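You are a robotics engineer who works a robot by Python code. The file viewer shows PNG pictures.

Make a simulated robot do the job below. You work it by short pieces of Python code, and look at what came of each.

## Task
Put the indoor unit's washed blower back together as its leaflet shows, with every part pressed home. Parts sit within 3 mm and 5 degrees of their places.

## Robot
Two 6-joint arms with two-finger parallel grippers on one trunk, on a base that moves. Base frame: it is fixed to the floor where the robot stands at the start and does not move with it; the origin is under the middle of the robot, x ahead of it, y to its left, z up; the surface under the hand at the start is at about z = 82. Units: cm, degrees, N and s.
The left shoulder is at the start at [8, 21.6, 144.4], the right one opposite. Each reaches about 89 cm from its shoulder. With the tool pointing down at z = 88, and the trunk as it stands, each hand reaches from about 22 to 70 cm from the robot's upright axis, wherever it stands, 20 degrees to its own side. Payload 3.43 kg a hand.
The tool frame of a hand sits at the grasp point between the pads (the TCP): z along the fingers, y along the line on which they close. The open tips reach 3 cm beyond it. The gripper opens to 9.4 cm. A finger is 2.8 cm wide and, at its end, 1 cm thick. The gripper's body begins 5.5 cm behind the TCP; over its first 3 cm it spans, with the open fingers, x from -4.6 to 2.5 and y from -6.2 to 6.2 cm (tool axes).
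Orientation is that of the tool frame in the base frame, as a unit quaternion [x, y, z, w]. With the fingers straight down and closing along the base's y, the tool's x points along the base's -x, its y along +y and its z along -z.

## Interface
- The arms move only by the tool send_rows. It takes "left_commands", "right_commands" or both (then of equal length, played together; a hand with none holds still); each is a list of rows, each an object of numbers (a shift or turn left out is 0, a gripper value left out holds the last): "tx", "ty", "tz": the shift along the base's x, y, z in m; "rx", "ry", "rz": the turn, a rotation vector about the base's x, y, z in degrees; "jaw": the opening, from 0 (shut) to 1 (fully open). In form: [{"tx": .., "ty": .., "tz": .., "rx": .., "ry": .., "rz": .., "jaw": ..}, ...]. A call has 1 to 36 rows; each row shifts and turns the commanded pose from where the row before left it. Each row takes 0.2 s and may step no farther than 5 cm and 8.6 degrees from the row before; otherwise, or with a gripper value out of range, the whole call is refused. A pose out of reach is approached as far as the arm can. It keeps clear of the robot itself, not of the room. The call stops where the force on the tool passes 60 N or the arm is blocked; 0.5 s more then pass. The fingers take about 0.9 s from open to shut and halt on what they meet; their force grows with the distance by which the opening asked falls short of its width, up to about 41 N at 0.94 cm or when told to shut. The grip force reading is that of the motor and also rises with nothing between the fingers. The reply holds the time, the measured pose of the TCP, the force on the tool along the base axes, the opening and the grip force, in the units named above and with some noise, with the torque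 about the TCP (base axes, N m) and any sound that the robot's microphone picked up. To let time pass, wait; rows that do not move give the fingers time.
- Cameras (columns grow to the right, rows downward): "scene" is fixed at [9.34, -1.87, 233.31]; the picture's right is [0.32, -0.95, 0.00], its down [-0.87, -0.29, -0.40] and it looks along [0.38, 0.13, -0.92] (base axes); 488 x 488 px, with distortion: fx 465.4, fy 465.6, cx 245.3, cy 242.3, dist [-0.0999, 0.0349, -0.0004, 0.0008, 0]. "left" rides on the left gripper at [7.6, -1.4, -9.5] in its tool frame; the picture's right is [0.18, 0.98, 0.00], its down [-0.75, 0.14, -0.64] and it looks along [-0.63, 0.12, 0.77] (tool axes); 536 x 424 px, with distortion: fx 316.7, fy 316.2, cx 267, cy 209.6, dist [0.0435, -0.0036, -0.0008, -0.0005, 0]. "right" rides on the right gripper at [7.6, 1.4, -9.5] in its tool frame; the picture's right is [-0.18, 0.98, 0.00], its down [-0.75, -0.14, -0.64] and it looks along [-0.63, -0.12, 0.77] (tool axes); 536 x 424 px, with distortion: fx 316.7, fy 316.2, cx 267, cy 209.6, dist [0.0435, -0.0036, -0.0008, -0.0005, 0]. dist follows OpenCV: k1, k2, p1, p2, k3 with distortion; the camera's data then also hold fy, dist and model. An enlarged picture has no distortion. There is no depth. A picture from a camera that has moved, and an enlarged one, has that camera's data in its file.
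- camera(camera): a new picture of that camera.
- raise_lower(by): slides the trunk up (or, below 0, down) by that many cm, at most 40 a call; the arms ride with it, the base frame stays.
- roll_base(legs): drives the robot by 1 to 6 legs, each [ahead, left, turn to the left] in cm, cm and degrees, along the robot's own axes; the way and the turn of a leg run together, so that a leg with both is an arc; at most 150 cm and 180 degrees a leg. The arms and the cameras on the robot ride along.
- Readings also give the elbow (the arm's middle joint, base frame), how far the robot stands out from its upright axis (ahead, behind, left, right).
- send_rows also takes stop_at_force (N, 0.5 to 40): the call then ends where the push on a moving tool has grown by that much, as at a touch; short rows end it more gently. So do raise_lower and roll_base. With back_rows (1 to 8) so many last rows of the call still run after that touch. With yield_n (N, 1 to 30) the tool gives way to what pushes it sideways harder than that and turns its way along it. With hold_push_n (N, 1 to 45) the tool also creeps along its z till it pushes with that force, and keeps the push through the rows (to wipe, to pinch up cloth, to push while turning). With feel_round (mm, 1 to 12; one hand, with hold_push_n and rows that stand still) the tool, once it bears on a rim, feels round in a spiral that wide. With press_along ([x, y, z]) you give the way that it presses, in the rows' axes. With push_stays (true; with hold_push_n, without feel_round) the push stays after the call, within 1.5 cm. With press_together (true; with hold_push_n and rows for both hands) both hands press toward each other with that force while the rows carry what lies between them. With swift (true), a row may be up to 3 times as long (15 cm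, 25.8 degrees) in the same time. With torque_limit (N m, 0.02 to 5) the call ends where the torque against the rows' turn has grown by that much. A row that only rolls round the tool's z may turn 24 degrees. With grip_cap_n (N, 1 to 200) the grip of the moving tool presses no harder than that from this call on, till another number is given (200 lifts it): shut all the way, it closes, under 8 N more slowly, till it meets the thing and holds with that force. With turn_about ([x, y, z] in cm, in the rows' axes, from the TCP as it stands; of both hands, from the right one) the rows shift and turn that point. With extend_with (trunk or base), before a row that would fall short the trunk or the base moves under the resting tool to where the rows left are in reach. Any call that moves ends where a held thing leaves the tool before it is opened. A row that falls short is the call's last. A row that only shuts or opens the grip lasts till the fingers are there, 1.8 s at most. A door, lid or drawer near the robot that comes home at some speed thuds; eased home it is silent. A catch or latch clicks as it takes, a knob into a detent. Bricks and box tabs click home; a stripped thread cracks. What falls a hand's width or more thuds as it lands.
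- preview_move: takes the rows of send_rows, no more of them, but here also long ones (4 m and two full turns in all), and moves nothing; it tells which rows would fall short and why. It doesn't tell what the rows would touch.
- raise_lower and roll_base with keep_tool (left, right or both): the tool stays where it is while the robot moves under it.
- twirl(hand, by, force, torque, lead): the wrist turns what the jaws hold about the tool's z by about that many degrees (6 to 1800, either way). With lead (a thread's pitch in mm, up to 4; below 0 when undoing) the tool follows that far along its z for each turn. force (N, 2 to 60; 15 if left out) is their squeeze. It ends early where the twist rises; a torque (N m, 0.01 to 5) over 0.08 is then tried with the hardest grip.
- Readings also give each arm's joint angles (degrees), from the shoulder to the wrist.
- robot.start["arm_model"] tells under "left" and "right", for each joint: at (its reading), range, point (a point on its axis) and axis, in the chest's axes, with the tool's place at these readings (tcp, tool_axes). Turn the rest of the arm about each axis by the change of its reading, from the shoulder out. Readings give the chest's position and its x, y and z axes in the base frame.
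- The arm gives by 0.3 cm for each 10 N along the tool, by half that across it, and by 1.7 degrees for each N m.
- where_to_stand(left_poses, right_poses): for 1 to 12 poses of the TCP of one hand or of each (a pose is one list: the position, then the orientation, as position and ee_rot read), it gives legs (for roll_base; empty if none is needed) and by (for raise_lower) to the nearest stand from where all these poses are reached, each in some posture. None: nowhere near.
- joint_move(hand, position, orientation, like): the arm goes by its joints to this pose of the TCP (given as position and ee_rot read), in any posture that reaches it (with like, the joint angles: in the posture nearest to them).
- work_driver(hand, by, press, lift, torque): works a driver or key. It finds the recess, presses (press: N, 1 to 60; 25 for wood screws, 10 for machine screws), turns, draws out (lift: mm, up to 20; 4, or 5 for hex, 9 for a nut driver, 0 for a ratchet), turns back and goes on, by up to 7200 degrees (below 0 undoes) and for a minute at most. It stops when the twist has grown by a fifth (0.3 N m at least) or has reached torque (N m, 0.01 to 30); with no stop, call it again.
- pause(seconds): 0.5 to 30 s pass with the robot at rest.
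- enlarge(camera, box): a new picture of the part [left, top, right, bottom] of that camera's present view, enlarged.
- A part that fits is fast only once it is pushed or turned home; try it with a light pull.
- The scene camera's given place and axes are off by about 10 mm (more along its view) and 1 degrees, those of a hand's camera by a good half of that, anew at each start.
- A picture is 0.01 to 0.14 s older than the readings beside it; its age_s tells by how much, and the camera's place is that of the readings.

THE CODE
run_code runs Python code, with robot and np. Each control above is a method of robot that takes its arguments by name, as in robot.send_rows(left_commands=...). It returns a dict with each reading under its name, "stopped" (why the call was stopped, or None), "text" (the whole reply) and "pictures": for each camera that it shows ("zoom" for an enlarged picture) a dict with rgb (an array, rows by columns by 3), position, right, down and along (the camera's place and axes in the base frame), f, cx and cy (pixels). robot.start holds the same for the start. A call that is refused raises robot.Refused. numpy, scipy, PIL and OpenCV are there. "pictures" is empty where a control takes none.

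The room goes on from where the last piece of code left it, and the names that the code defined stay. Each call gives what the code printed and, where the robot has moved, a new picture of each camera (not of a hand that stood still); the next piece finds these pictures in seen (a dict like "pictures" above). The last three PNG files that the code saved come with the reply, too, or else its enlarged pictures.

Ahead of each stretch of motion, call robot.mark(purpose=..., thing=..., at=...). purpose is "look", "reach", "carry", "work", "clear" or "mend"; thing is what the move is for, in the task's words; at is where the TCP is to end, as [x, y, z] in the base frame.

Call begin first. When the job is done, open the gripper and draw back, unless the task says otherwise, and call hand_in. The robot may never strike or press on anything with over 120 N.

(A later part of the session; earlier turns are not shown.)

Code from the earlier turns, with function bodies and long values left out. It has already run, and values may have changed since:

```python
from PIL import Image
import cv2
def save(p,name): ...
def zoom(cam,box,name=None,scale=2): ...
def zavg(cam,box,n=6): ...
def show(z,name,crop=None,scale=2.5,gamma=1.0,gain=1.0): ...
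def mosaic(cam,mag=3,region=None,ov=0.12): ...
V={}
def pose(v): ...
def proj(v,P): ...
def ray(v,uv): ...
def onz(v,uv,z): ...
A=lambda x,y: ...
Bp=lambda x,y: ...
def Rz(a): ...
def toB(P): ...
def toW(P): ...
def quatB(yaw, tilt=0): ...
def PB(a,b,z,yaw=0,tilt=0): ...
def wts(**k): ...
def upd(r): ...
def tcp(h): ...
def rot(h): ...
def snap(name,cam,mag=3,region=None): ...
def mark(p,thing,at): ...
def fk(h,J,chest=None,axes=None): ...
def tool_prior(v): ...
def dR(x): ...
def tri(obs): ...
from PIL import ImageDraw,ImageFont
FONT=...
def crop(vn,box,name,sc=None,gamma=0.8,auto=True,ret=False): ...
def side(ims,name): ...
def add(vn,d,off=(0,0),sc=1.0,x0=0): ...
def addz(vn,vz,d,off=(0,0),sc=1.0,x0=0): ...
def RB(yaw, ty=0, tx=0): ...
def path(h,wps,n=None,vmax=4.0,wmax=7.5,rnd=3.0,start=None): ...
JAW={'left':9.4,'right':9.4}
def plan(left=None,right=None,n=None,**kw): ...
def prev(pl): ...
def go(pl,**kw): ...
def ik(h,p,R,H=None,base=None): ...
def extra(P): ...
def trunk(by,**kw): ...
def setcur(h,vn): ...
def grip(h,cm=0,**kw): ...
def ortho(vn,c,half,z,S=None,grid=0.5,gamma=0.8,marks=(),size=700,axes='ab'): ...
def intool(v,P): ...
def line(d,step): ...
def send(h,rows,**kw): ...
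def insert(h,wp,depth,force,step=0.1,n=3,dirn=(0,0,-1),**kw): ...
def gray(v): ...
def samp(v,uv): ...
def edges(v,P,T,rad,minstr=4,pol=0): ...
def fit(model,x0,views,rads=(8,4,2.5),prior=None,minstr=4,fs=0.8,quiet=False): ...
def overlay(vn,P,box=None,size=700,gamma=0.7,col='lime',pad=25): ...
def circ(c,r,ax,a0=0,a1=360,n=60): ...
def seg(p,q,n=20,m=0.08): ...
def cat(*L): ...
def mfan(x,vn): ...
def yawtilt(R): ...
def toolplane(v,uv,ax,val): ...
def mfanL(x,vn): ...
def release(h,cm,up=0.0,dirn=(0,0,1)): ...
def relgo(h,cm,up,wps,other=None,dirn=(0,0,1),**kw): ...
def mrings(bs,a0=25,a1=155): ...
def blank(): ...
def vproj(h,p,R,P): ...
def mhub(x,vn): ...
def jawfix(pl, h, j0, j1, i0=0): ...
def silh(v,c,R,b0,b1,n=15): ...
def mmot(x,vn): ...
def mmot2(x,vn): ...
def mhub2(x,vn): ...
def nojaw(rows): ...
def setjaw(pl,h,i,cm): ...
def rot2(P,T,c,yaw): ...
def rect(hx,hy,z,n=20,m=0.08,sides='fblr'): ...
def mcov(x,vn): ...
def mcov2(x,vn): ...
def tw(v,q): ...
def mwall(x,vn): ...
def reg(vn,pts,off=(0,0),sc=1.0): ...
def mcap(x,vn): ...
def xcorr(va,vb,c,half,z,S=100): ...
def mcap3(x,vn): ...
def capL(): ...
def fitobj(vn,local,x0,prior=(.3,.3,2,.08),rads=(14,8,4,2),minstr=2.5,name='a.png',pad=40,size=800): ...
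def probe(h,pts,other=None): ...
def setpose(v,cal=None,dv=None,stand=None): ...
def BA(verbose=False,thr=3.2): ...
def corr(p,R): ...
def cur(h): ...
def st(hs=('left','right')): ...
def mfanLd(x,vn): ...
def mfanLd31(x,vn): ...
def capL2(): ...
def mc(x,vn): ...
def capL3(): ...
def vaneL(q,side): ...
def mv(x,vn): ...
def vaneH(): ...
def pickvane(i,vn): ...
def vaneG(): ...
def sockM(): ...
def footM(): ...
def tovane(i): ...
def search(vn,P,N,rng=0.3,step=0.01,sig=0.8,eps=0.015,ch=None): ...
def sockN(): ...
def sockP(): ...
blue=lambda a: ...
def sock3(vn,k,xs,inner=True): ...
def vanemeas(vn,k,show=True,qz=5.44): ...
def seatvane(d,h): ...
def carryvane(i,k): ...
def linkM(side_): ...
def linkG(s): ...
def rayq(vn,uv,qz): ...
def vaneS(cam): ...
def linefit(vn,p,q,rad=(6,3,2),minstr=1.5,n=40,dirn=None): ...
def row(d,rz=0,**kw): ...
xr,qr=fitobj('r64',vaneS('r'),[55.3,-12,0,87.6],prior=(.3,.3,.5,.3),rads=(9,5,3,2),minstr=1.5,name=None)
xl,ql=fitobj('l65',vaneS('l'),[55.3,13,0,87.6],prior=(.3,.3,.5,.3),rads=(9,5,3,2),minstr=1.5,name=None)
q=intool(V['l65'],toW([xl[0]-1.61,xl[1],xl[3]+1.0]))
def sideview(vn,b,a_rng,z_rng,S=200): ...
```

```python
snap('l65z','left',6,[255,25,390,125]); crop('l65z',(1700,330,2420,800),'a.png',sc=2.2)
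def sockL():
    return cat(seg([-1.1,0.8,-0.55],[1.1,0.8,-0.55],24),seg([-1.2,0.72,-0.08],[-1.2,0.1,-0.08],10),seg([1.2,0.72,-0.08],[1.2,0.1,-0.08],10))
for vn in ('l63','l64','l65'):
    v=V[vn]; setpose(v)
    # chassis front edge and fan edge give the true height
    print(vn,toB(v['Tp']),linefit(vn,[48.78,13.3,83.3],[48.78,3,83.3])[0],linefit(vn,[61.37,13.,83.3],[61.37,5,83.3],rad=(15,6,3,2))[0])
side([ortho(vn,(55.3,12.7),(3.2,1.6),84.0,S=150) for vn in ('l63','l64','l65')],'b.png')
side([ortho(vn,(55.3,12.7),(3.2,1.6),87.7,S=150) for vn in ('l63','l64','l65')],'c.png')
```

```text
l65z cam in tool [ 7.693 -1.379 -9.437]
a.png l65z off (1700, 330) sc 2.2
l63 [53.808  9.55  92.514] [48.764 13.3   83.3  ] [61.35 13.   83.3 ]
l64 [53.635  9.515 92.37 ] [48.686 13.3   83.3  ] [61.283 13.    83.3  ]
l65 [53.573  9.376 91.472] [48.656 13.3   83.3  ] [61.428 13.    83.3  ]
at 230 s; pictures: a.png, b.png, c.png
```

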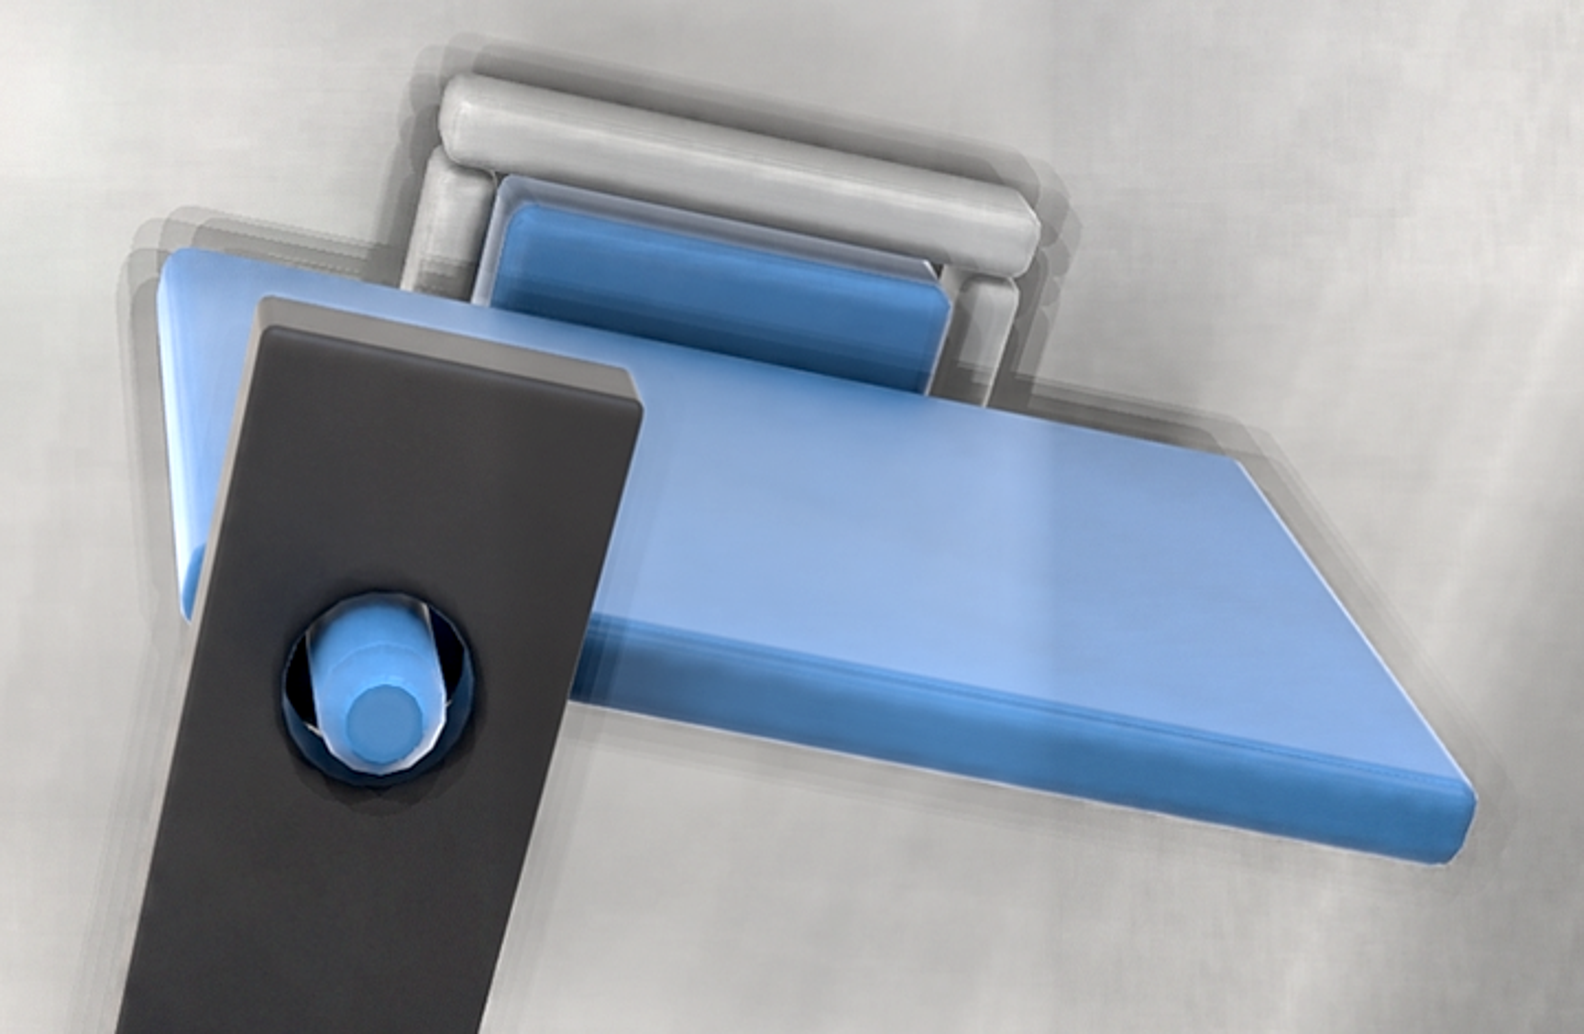

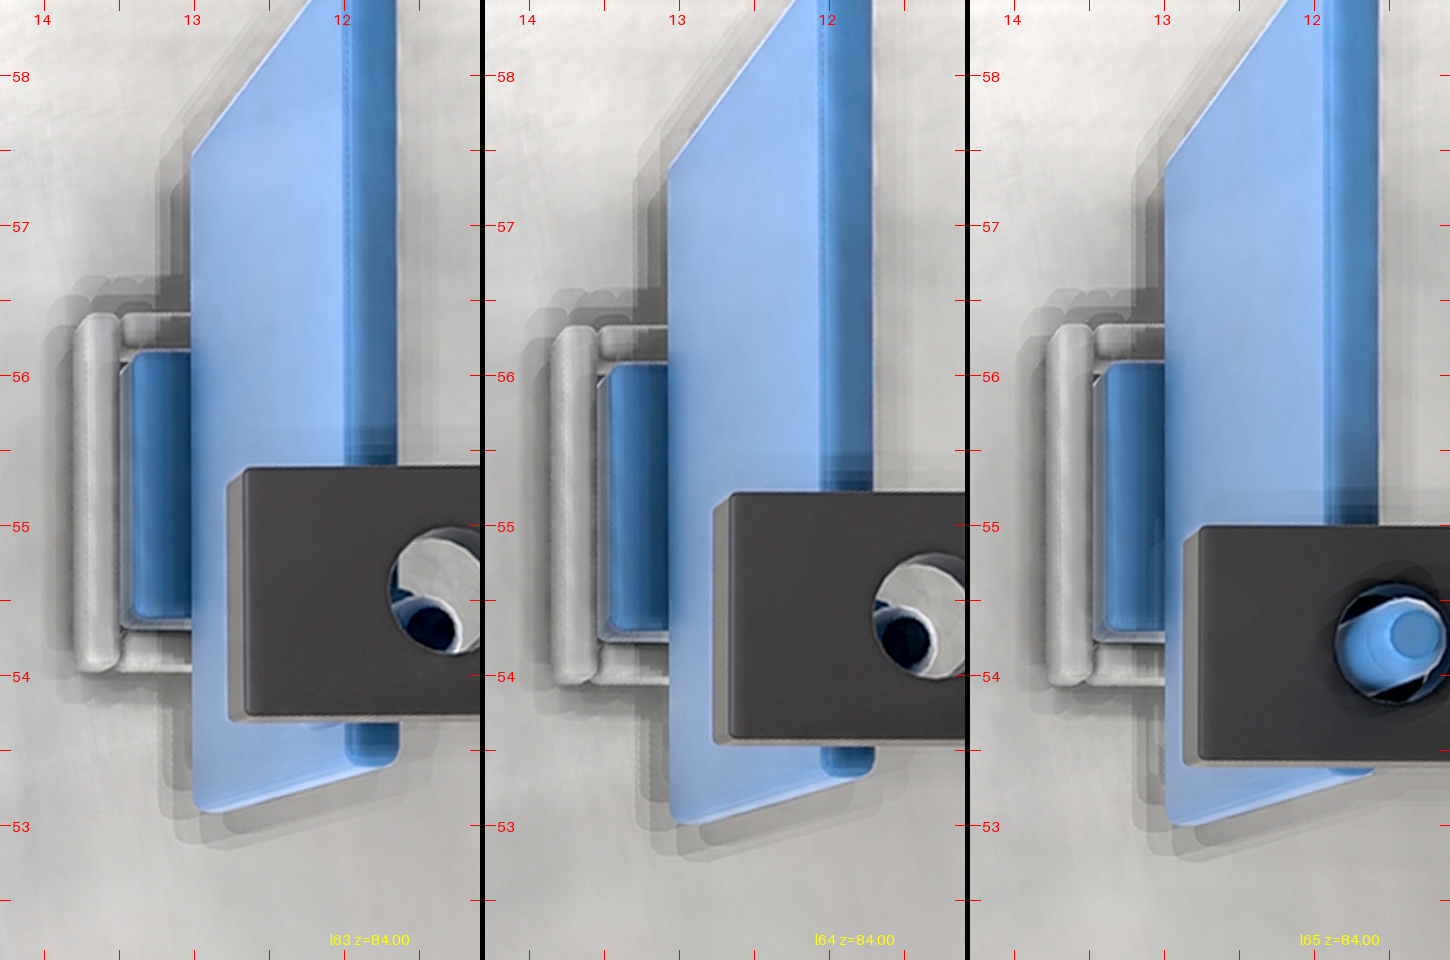

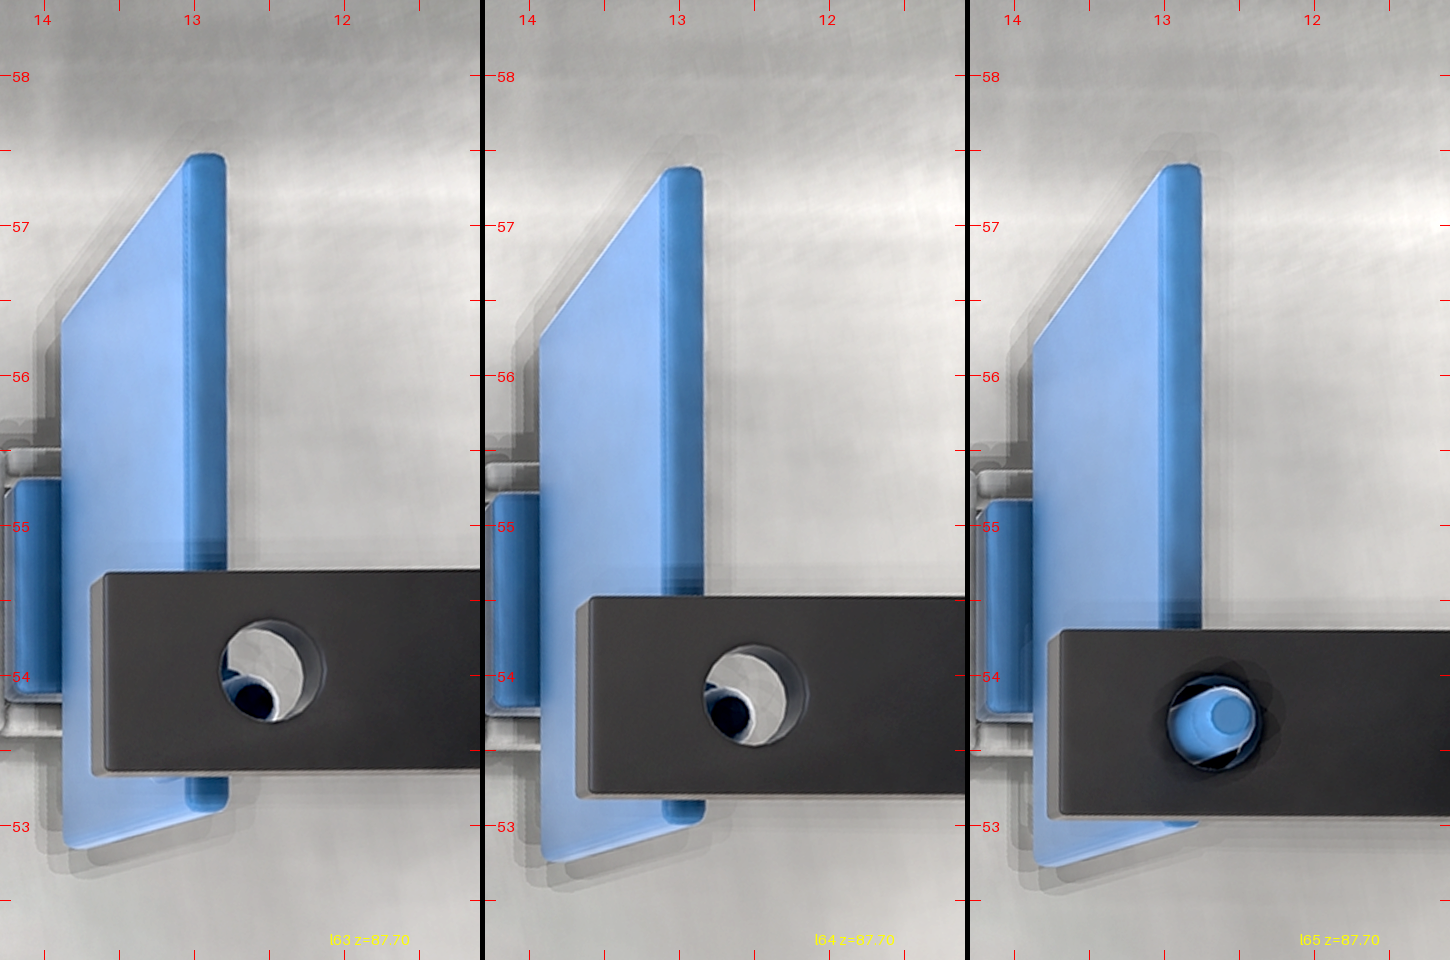

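```python
snap('r64b','right',3,[150,0,420,330])
mark('work','link bar',[53.62,-15.55,91.4])
r=send('right',[row([-0.03,-0.09,-0.12])]+line([0,0,-1.6],0.12)+[{},{}],stop_at_force=5)
snap('r65','right',4,[110,0,380,330]); crop('r65',(750,150,1550,1300),'a.png',sc=0.9)
```

```text
r64b cam in tool [ 7.484  1.406 -9.385]
t 232.7 H 145.68
  right [ 53.58 -15.69  91.64] yaw,tilt [-90.05   0.06  -0.1 ] w 0.26 g 40.9 F [-0.1  0.9  0.2] M [-0.03 -0.03  0.  ] J [-23.2, -11.9, 0.0, 113.5, -0.1, -101.5, 112.7]
  >> stopped in row 9 (right hand): the force on the tool changed by as much as was asked; the commanded pose now lies on the row's line, as far along as the tool got
r65 cam in tool [ 7.686  1.417 -9.681]
a.png r65 off (750, 150) sc 0.9
at 233 s; pictures: scene, right, a.png
```

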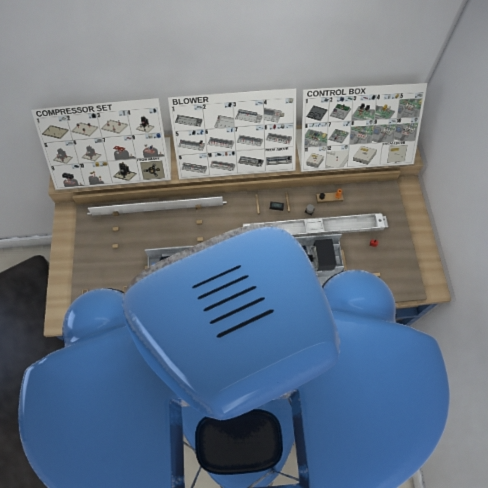

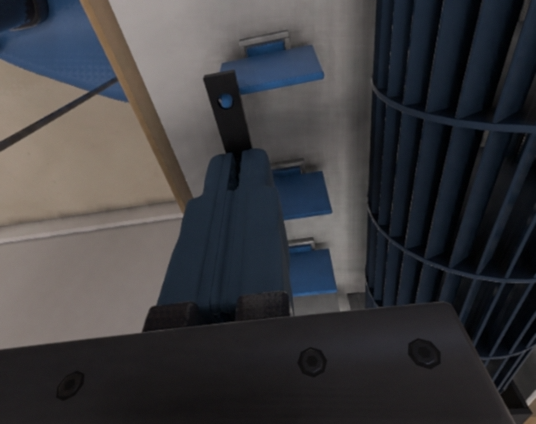

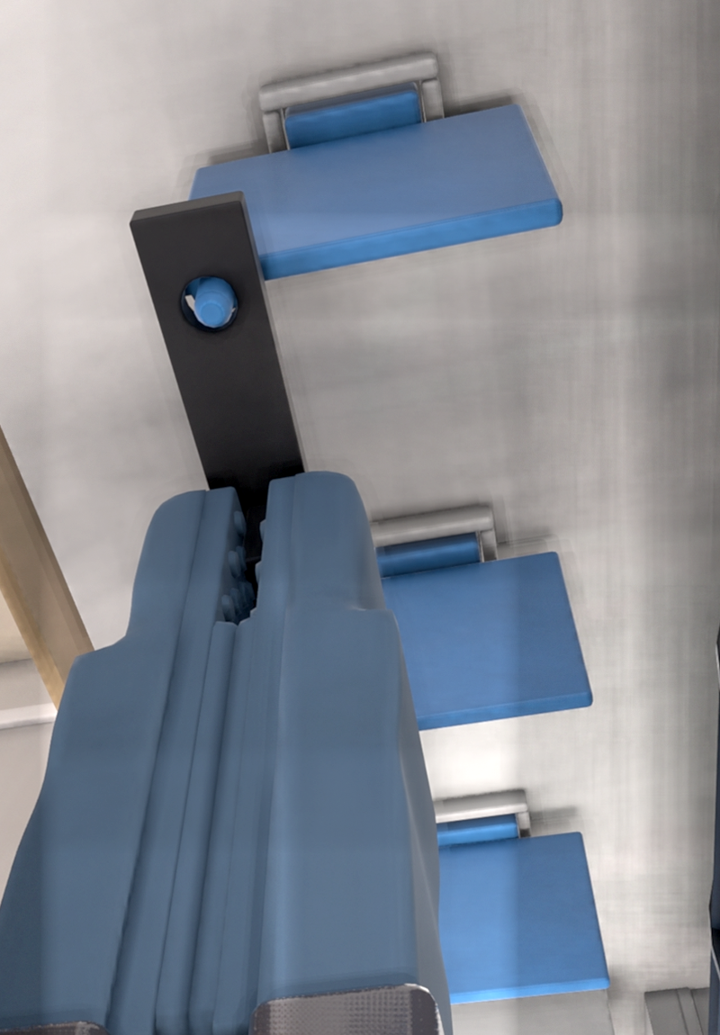

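```python
r=send('right',line([0,0,-1.2],0.12)+[{},{}],stop_at_force=16)
snap('r66','right',4,[110,0,380,330])
side([crop(vn,(750,150,1550,1300),None,0.9,ret=True) for vn in ('r65','r66')],'a.png')
side([ortho(vn,(55,-12.3),(3.0,1.8),87.7,S=150) for vn in ('r64','r65','r66')],'b.png')
```

```text
t 234.9 H 145.67
  right [ 53.52 -15.7   91.67] yaw,tilt [-90.21   0.25   0.03] w 0.26 g 40.7 F [ 0.9 -0.1  0.7] M [-0.07 -0.05 -0.02] J [-23.4, -11.8, 0.0, 113.3, -0.1, -101.2, 113.1]
  >> stopped in row 8 (right hand): the force on the tool changed by as much as was asked; the commanded pose now lies on the row's line, as far along as the tool got
r66 cam in tool [ 7.83   1.601 -9.459]
at 235 s; pictures: scene, a.png, b.png
```

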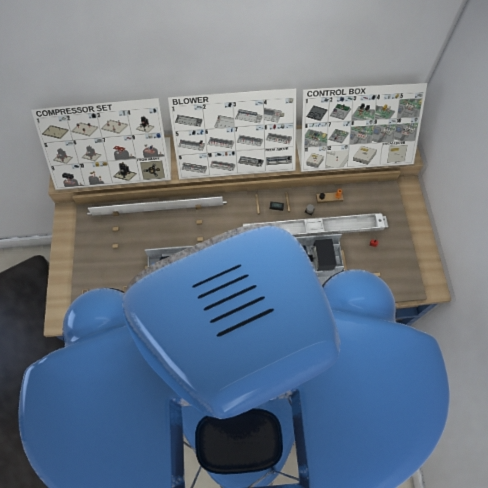

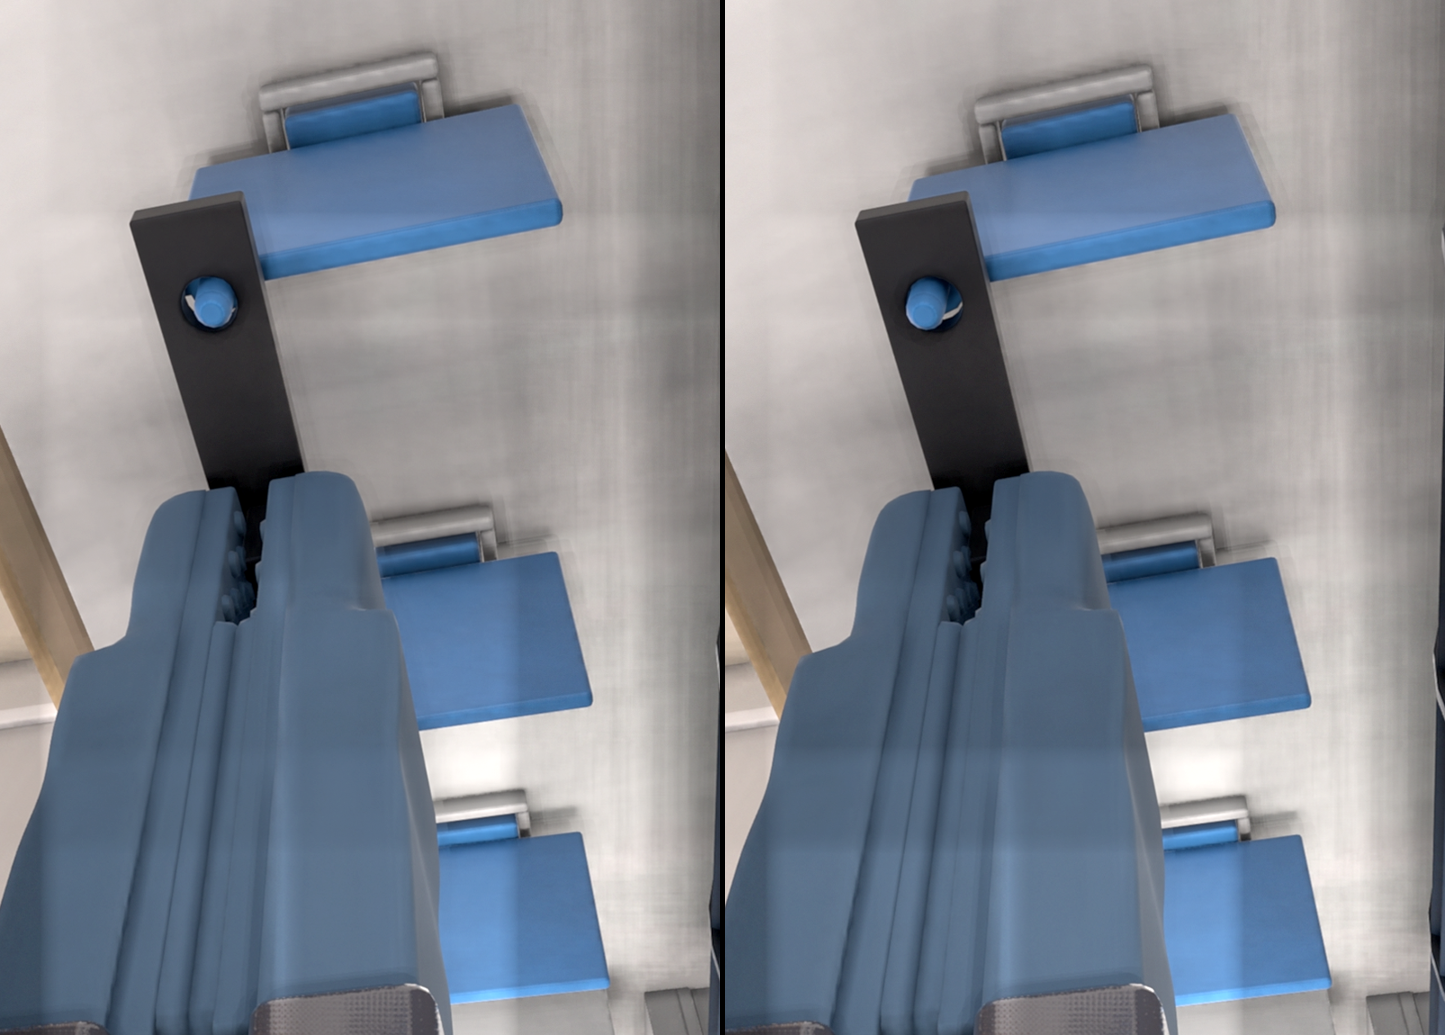

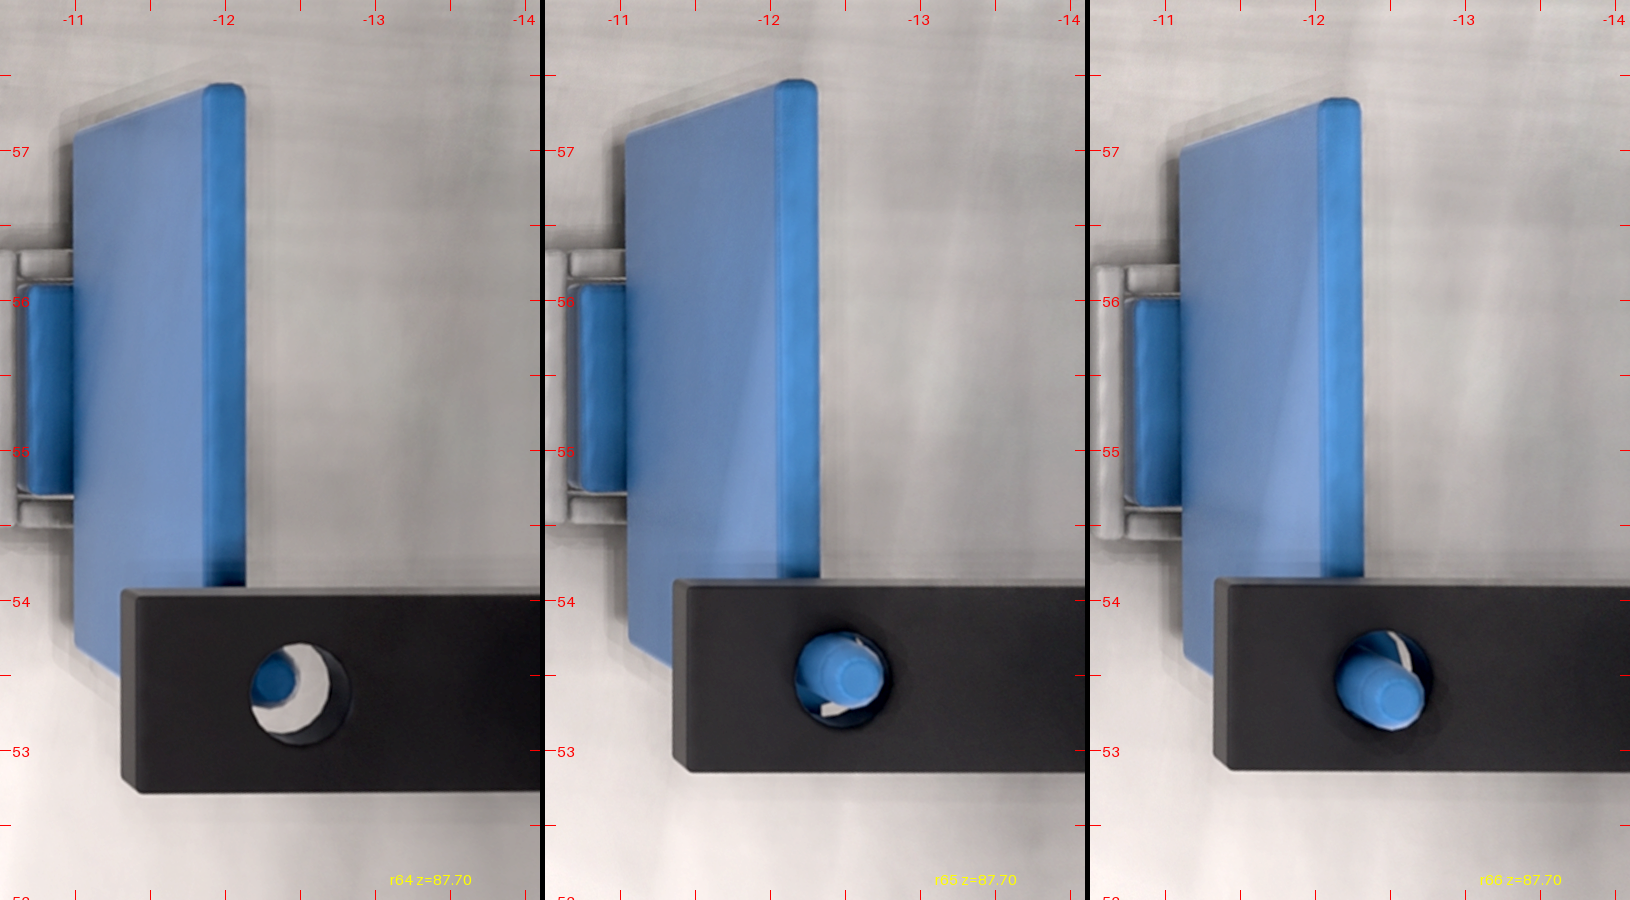

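```python
r=send('right',[row([-0.05,0.03,-0.1])]+line([0,0,-1.5],0.15)+[{},{}],stop_at_force=25)
snap('r67','right',4,[110,0,380,330])
side([crop(vn,(750,150,1550,1300),None,0.9,ret=True) for vn in ('r66','r67')],'a.png')
side([ortho(vn,(55,-12.3),(3.0,1.8),87.7,S=150) for vn in ('r66','r67')],'b.png')
```

```text
t 237.2 H 145.67
  right [ 53.77 -15.61  91.6 ] yaw,tilt [-90.05  -0.03   0.25] w 0.26 g 40.8 F [ 0.7 -1.4  2.7] M [-0.2  -0.05  0.03] J [-23.1, -11.7, 0.0, 113.2, 0.2, -101.4, 112.8]
  >> heard: snap, pop, snap
  >> stopped in row 9 (right hand): the force on the tool changed by as much as was asked; the commanded pose now lies on the row's line, as far along as the tool got
r67 cam in tool [ 7.659  1.418 -9.447]
at 237 s; pictures: scene, a.png, b.png
```

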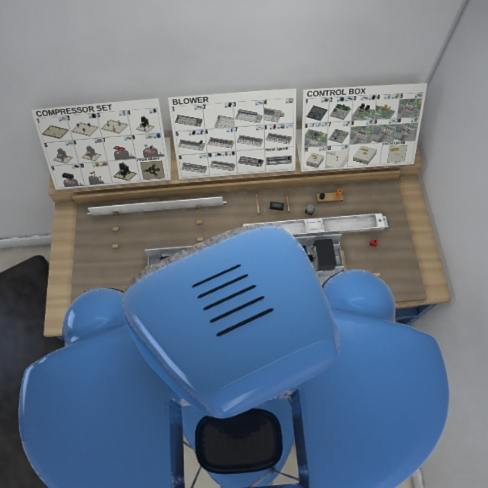

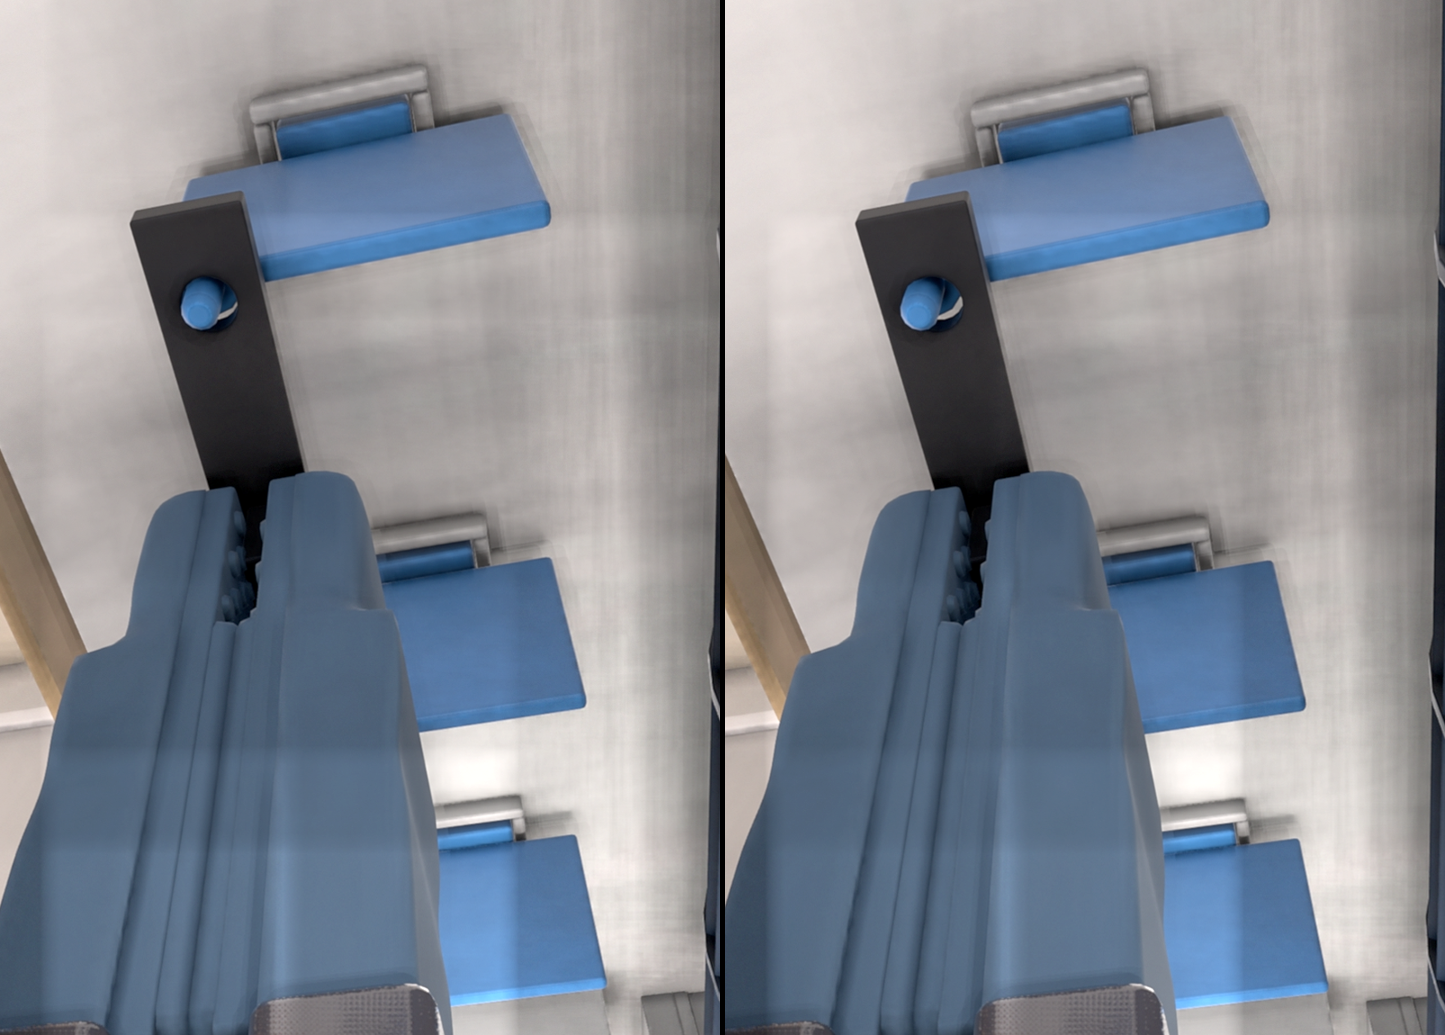

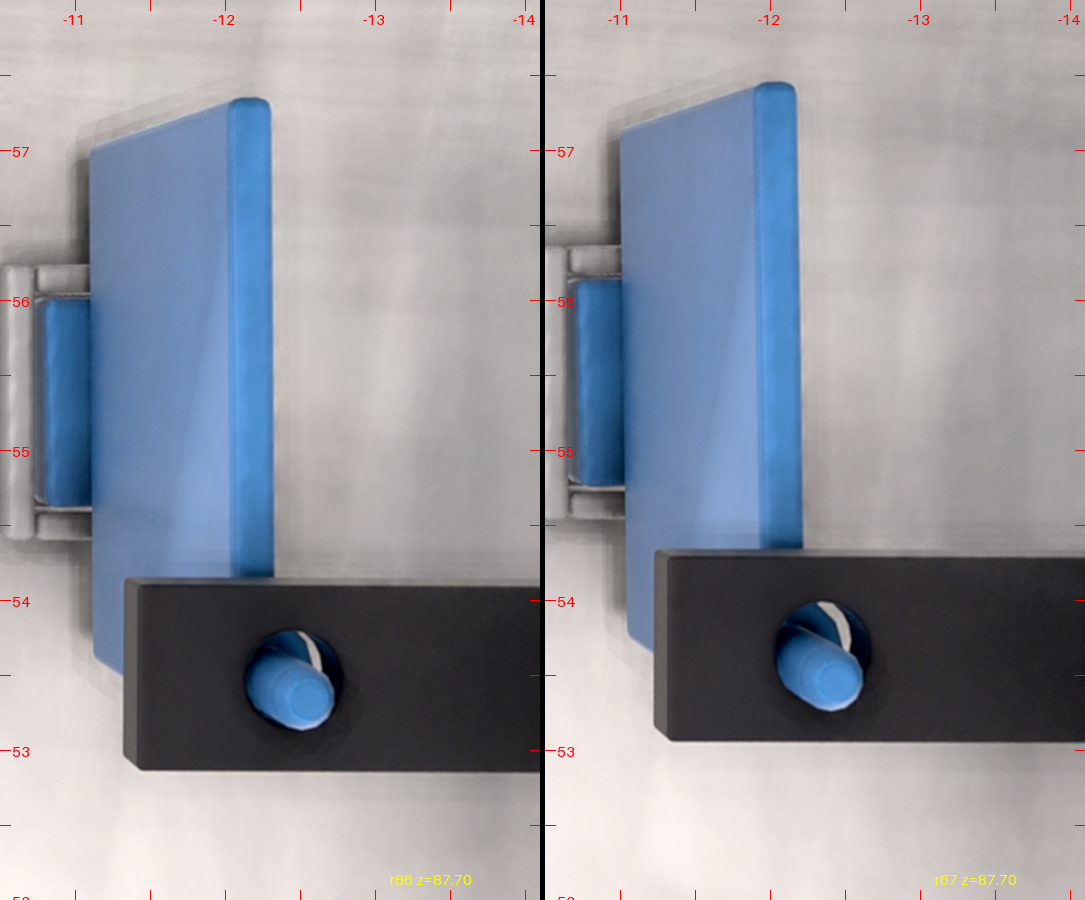

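```python
mark('work','link bar',cur('left')[0]+[0,0,0.2])
r=send('left',line([0,0,0.42],0.06)+[{},{}],stop_at_force=2.5)
snap('l66','left',4,[150,0,420,200])
side([crop(vn,(1130,200,1650,560),None,1.7,ret=True) for vn in ('l65','l66')],'a.png')
```

```text
t 239.2 H 145.69
  left [53.62  9.36 91.86] yaw,tilt [-90.21   0.38  -0.17] w 0.26 g 41.7 F [-0.6 -0.2 -0.4] M [-0.    0.01  0.02] J [-15.3, -14.3, 0.0, 115.6, 0.2, -101.0, -74.3]
  >> heard: pop, pop, pop
l66 cam in tool [ 7.669 -1.373 -9.301]
at 239 s; pictures: scene, left, a.png
```

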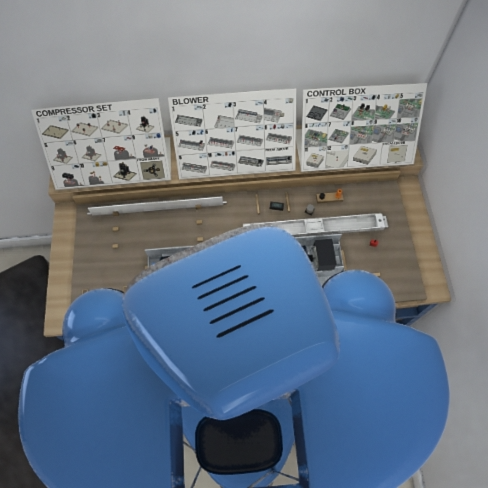

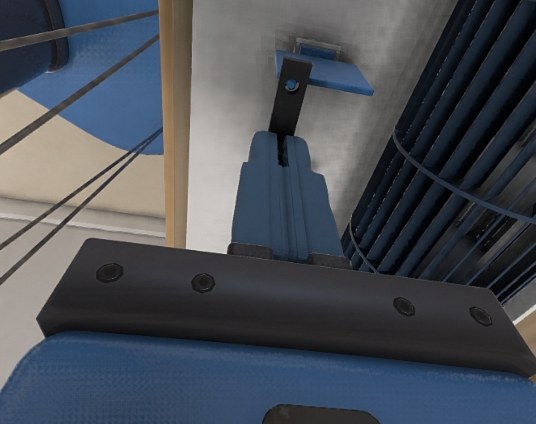

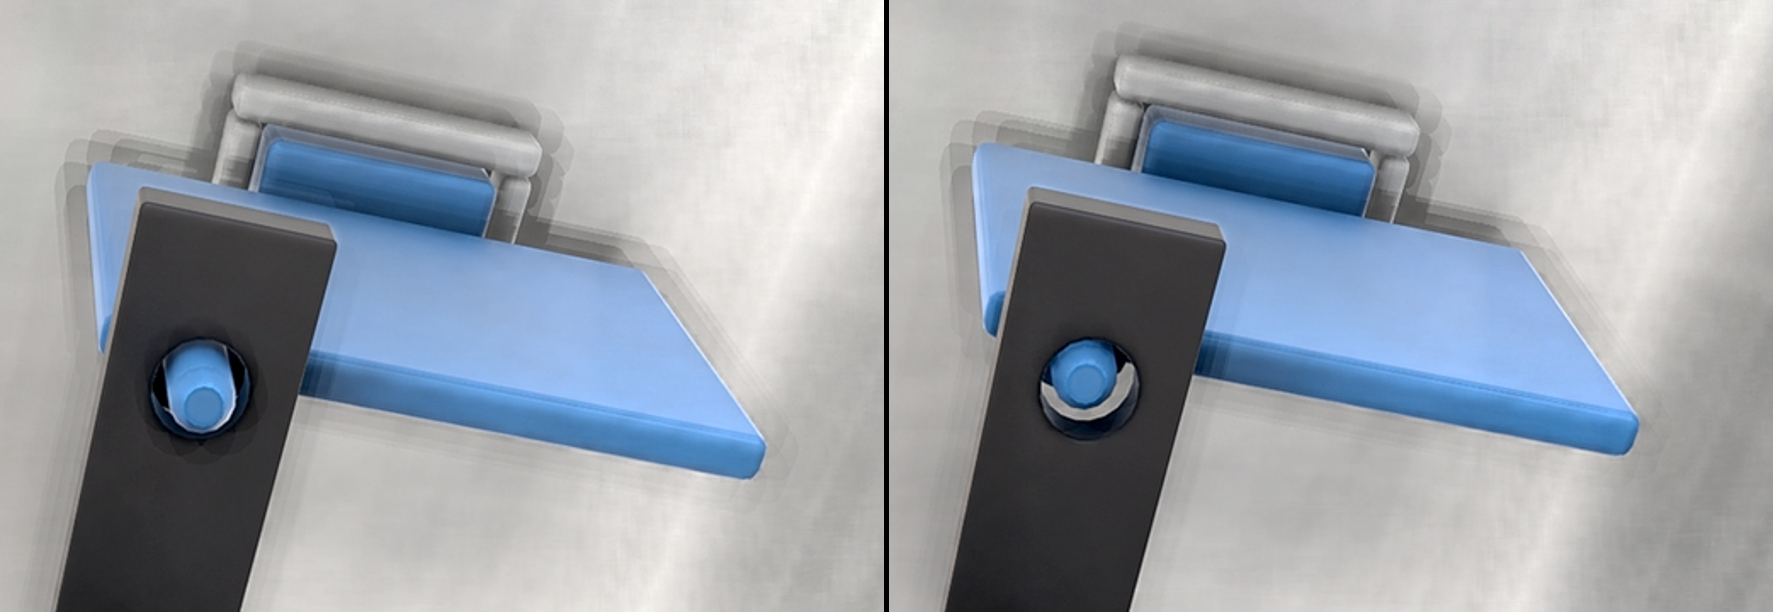

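```python
mark('work','link bar',cur('right')[0])
r=grip('right',0.62)
snap('r68','right',4,[110,0,380,330])
side([crop(vn,(850,200,1450,650),None,1.5,ret=True) for vn in ('r67','r68')],'a.png')
```

```text
t 239.9 H 145.68
  right [ 53.63 -15.58  91.48] yaw,tilt [-90.05  -0.19   0.29] w 0.54 g 0.1 F [ 0.7 -0.   2.2] M [-0.01  0.03  0.03] J [-23.1, -11.8, 0.0, 113.2, 0.3, -101.3, 112.8]
r68 cam in tool [ 7.692  1.382 -9.496]
at 240 s; pictures: scene, a.png
```

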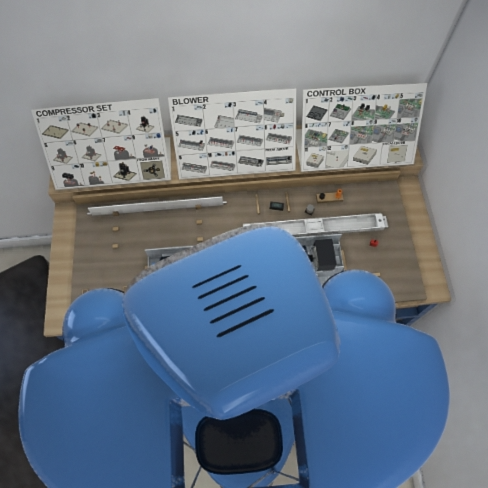

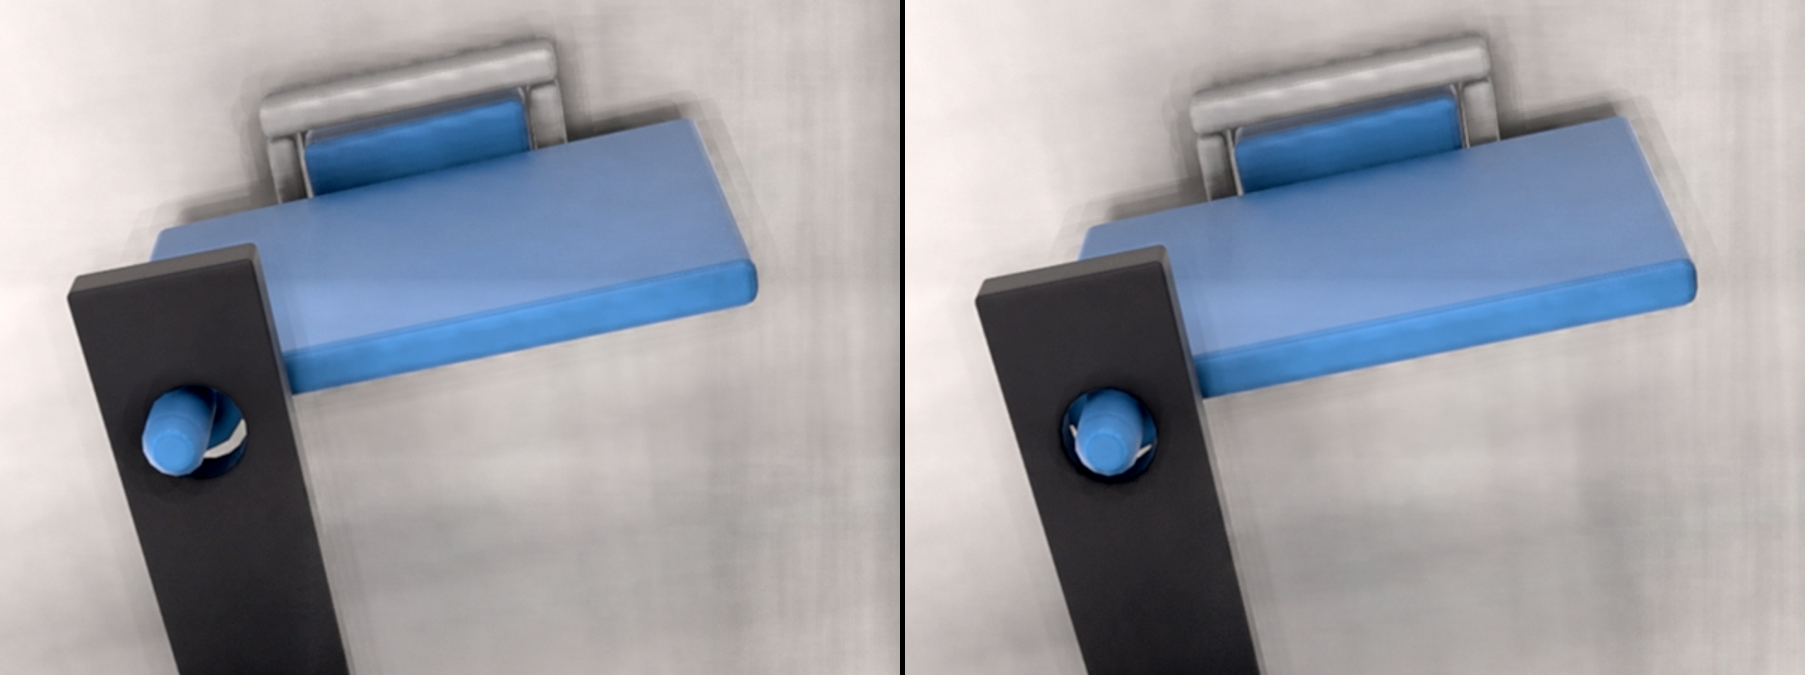

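```python
mark('mend','link bar',cur('left')[0]-[0,0,0.4])
r=send('left',[row([0,0,-0.15]),row([0,0,-0.12]),dict(jaw=0.66/9.4)]); JAW['left']=0.66
r=send('left',line([0,0,-1.6],0.15)+[{},{}],stop_at_force=22)
snap('l67','left',4,[150,0,420,200])
side([crop(vn,(1130,200,1650,560),None,1.7,ret=True) for vn in ('l65','l67')],'a.png')
```

```text
t 241.1 H 145.69
  left [53.79  9.44 91.49] yaw,tilt [-90.21   0.38  -0.17] w 0.74 g 0.1 F [ 0.6 -0.7 -0.1] M [-0.01  0.04  0.02] J [-15.1, -14.4, 0.0, 115.2, 0.2, -100.4, -74.4]
t 243.3 H 145.7
  left [53.98  9.43 91.54] yaw,tilt [-90.21   0.32  -0.07] w 0.73 g 0.0 F [0.7 0.4 2.9] M [ 0.05 -0.04 -0.01] J [-15.1, -14.2, 0.0, 114.9, 0.1, -100.4, -74.5]
  >> heard: snap, snap
  >> stopped in row 9 (left hand): the force on the tool changed by as much as was asked; the commanded pose now lies on the row's line, as far along as the tool got
l67 cam in tool [ 7.662 -1.603 -9.168]
at 243 s; pictures: scene, left, a.png
```

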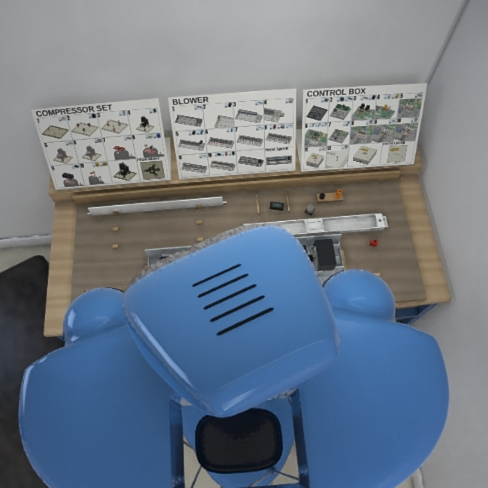

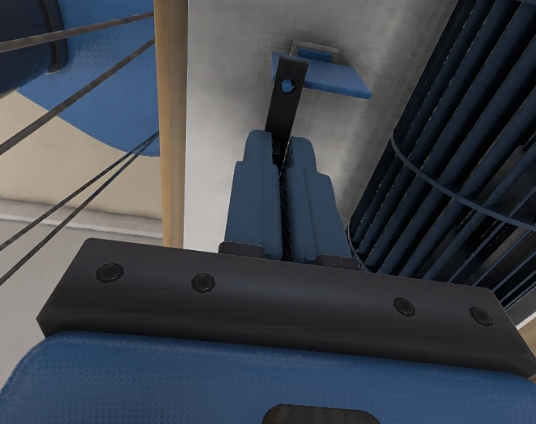

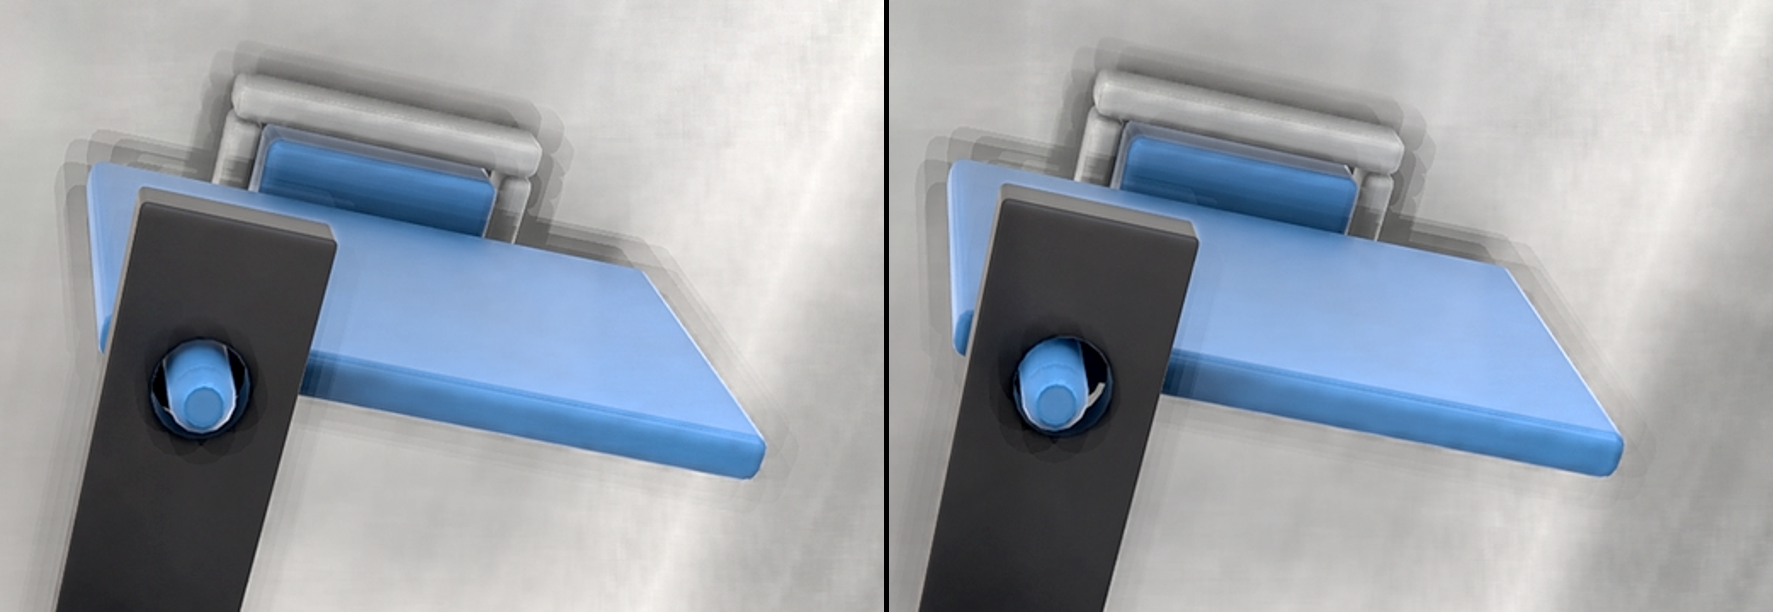

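```python
mark('work','link bar',cur('right')[0])
r=send('right',line([0,0,-1.5],0.15)+[{},{}],stop_at_force=21)
pL=cur('left')[0]; pR=cur('right')[0]
tl=np.array([53.62,2.5,93.2]); tr=np.array([53.58,-22.5,93.2])
pl=plan(left=[dict(p=pL+[0,0,2.3],r=0.8),dict(p=tl+[0,0,0.7],r=1),dict(p=tl,yaw=-90,ty=0,tx=0)],right=[dict(p=pR+[0,0,2.3],r=0.8),dict(p=tr+[0,0,0.7],r=1),dict(p=tr,yaw=-90,ty=0,tx=0)],n=8)
for h in pl: setjaw(pl,h,4,0.0); pl[h][0].append({})
r=prev(pl)
if 'short' not in r['text']:
    mark('reach','link bars',tl); go(pl)
    snap('l68','left',4,[150,0,420,200]); snap('r69','right',4,[110,0,380,330])
    side([crop('l68',(1000,90,1700,800),None,1.2,ret=True),crop('r69',(750,90,1450,800),None,1.2,ret=True)],'a.png')
```

```text
t 245.5 H 145.72
  right [ 53.74 -15.6   91.53] yaw,tilt [-90.05  -0.03   0.25] w 0.53 g 0.0 F [0.5 0.6 2.3] M [-0.    0.02  0.01] J [-23.1, -11.7, 0.0, 112.7, 0.3, -101.0, 112.8]
  >> heard: pop, pop, snap
  >> stopped in row 8 (right hand): the force on the tool changed by as much as was asked; the commanded pose now lies on the row's line, as far along as the tool got
preview 9 rows: every row is in reach
t 247.6 H 145.74
  left [53.68  2.53 93.25] yaw,tilt [-90.05  -0.25  -0.03] w 0.0 g 28.0 F [-0.9 -0.  -1.1] M [-0.   -0.01 -0.01] J [-28.6, -9.5, 0.0, 113.9, 0.1, -104.6, -61.0]
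  right [ 53.61 -22.58  93.1 ] yaw,tilt [-90.05  -0.16   0.03] w 0.0 g 28.5 F [-0.2 -0.4 -0.1] M [ 0.01 -0.06  0.  ] J [-9.2, -14.6, 0.0, 118.2, 0.1, -103.6, 98.8]
l68 cam in tool [ 7.557 -1.418 -9.288]
r69 cam in tool [ 7.836  1.46  -9.489]
at 248 s; pictures: scene, right, left, a.png
```

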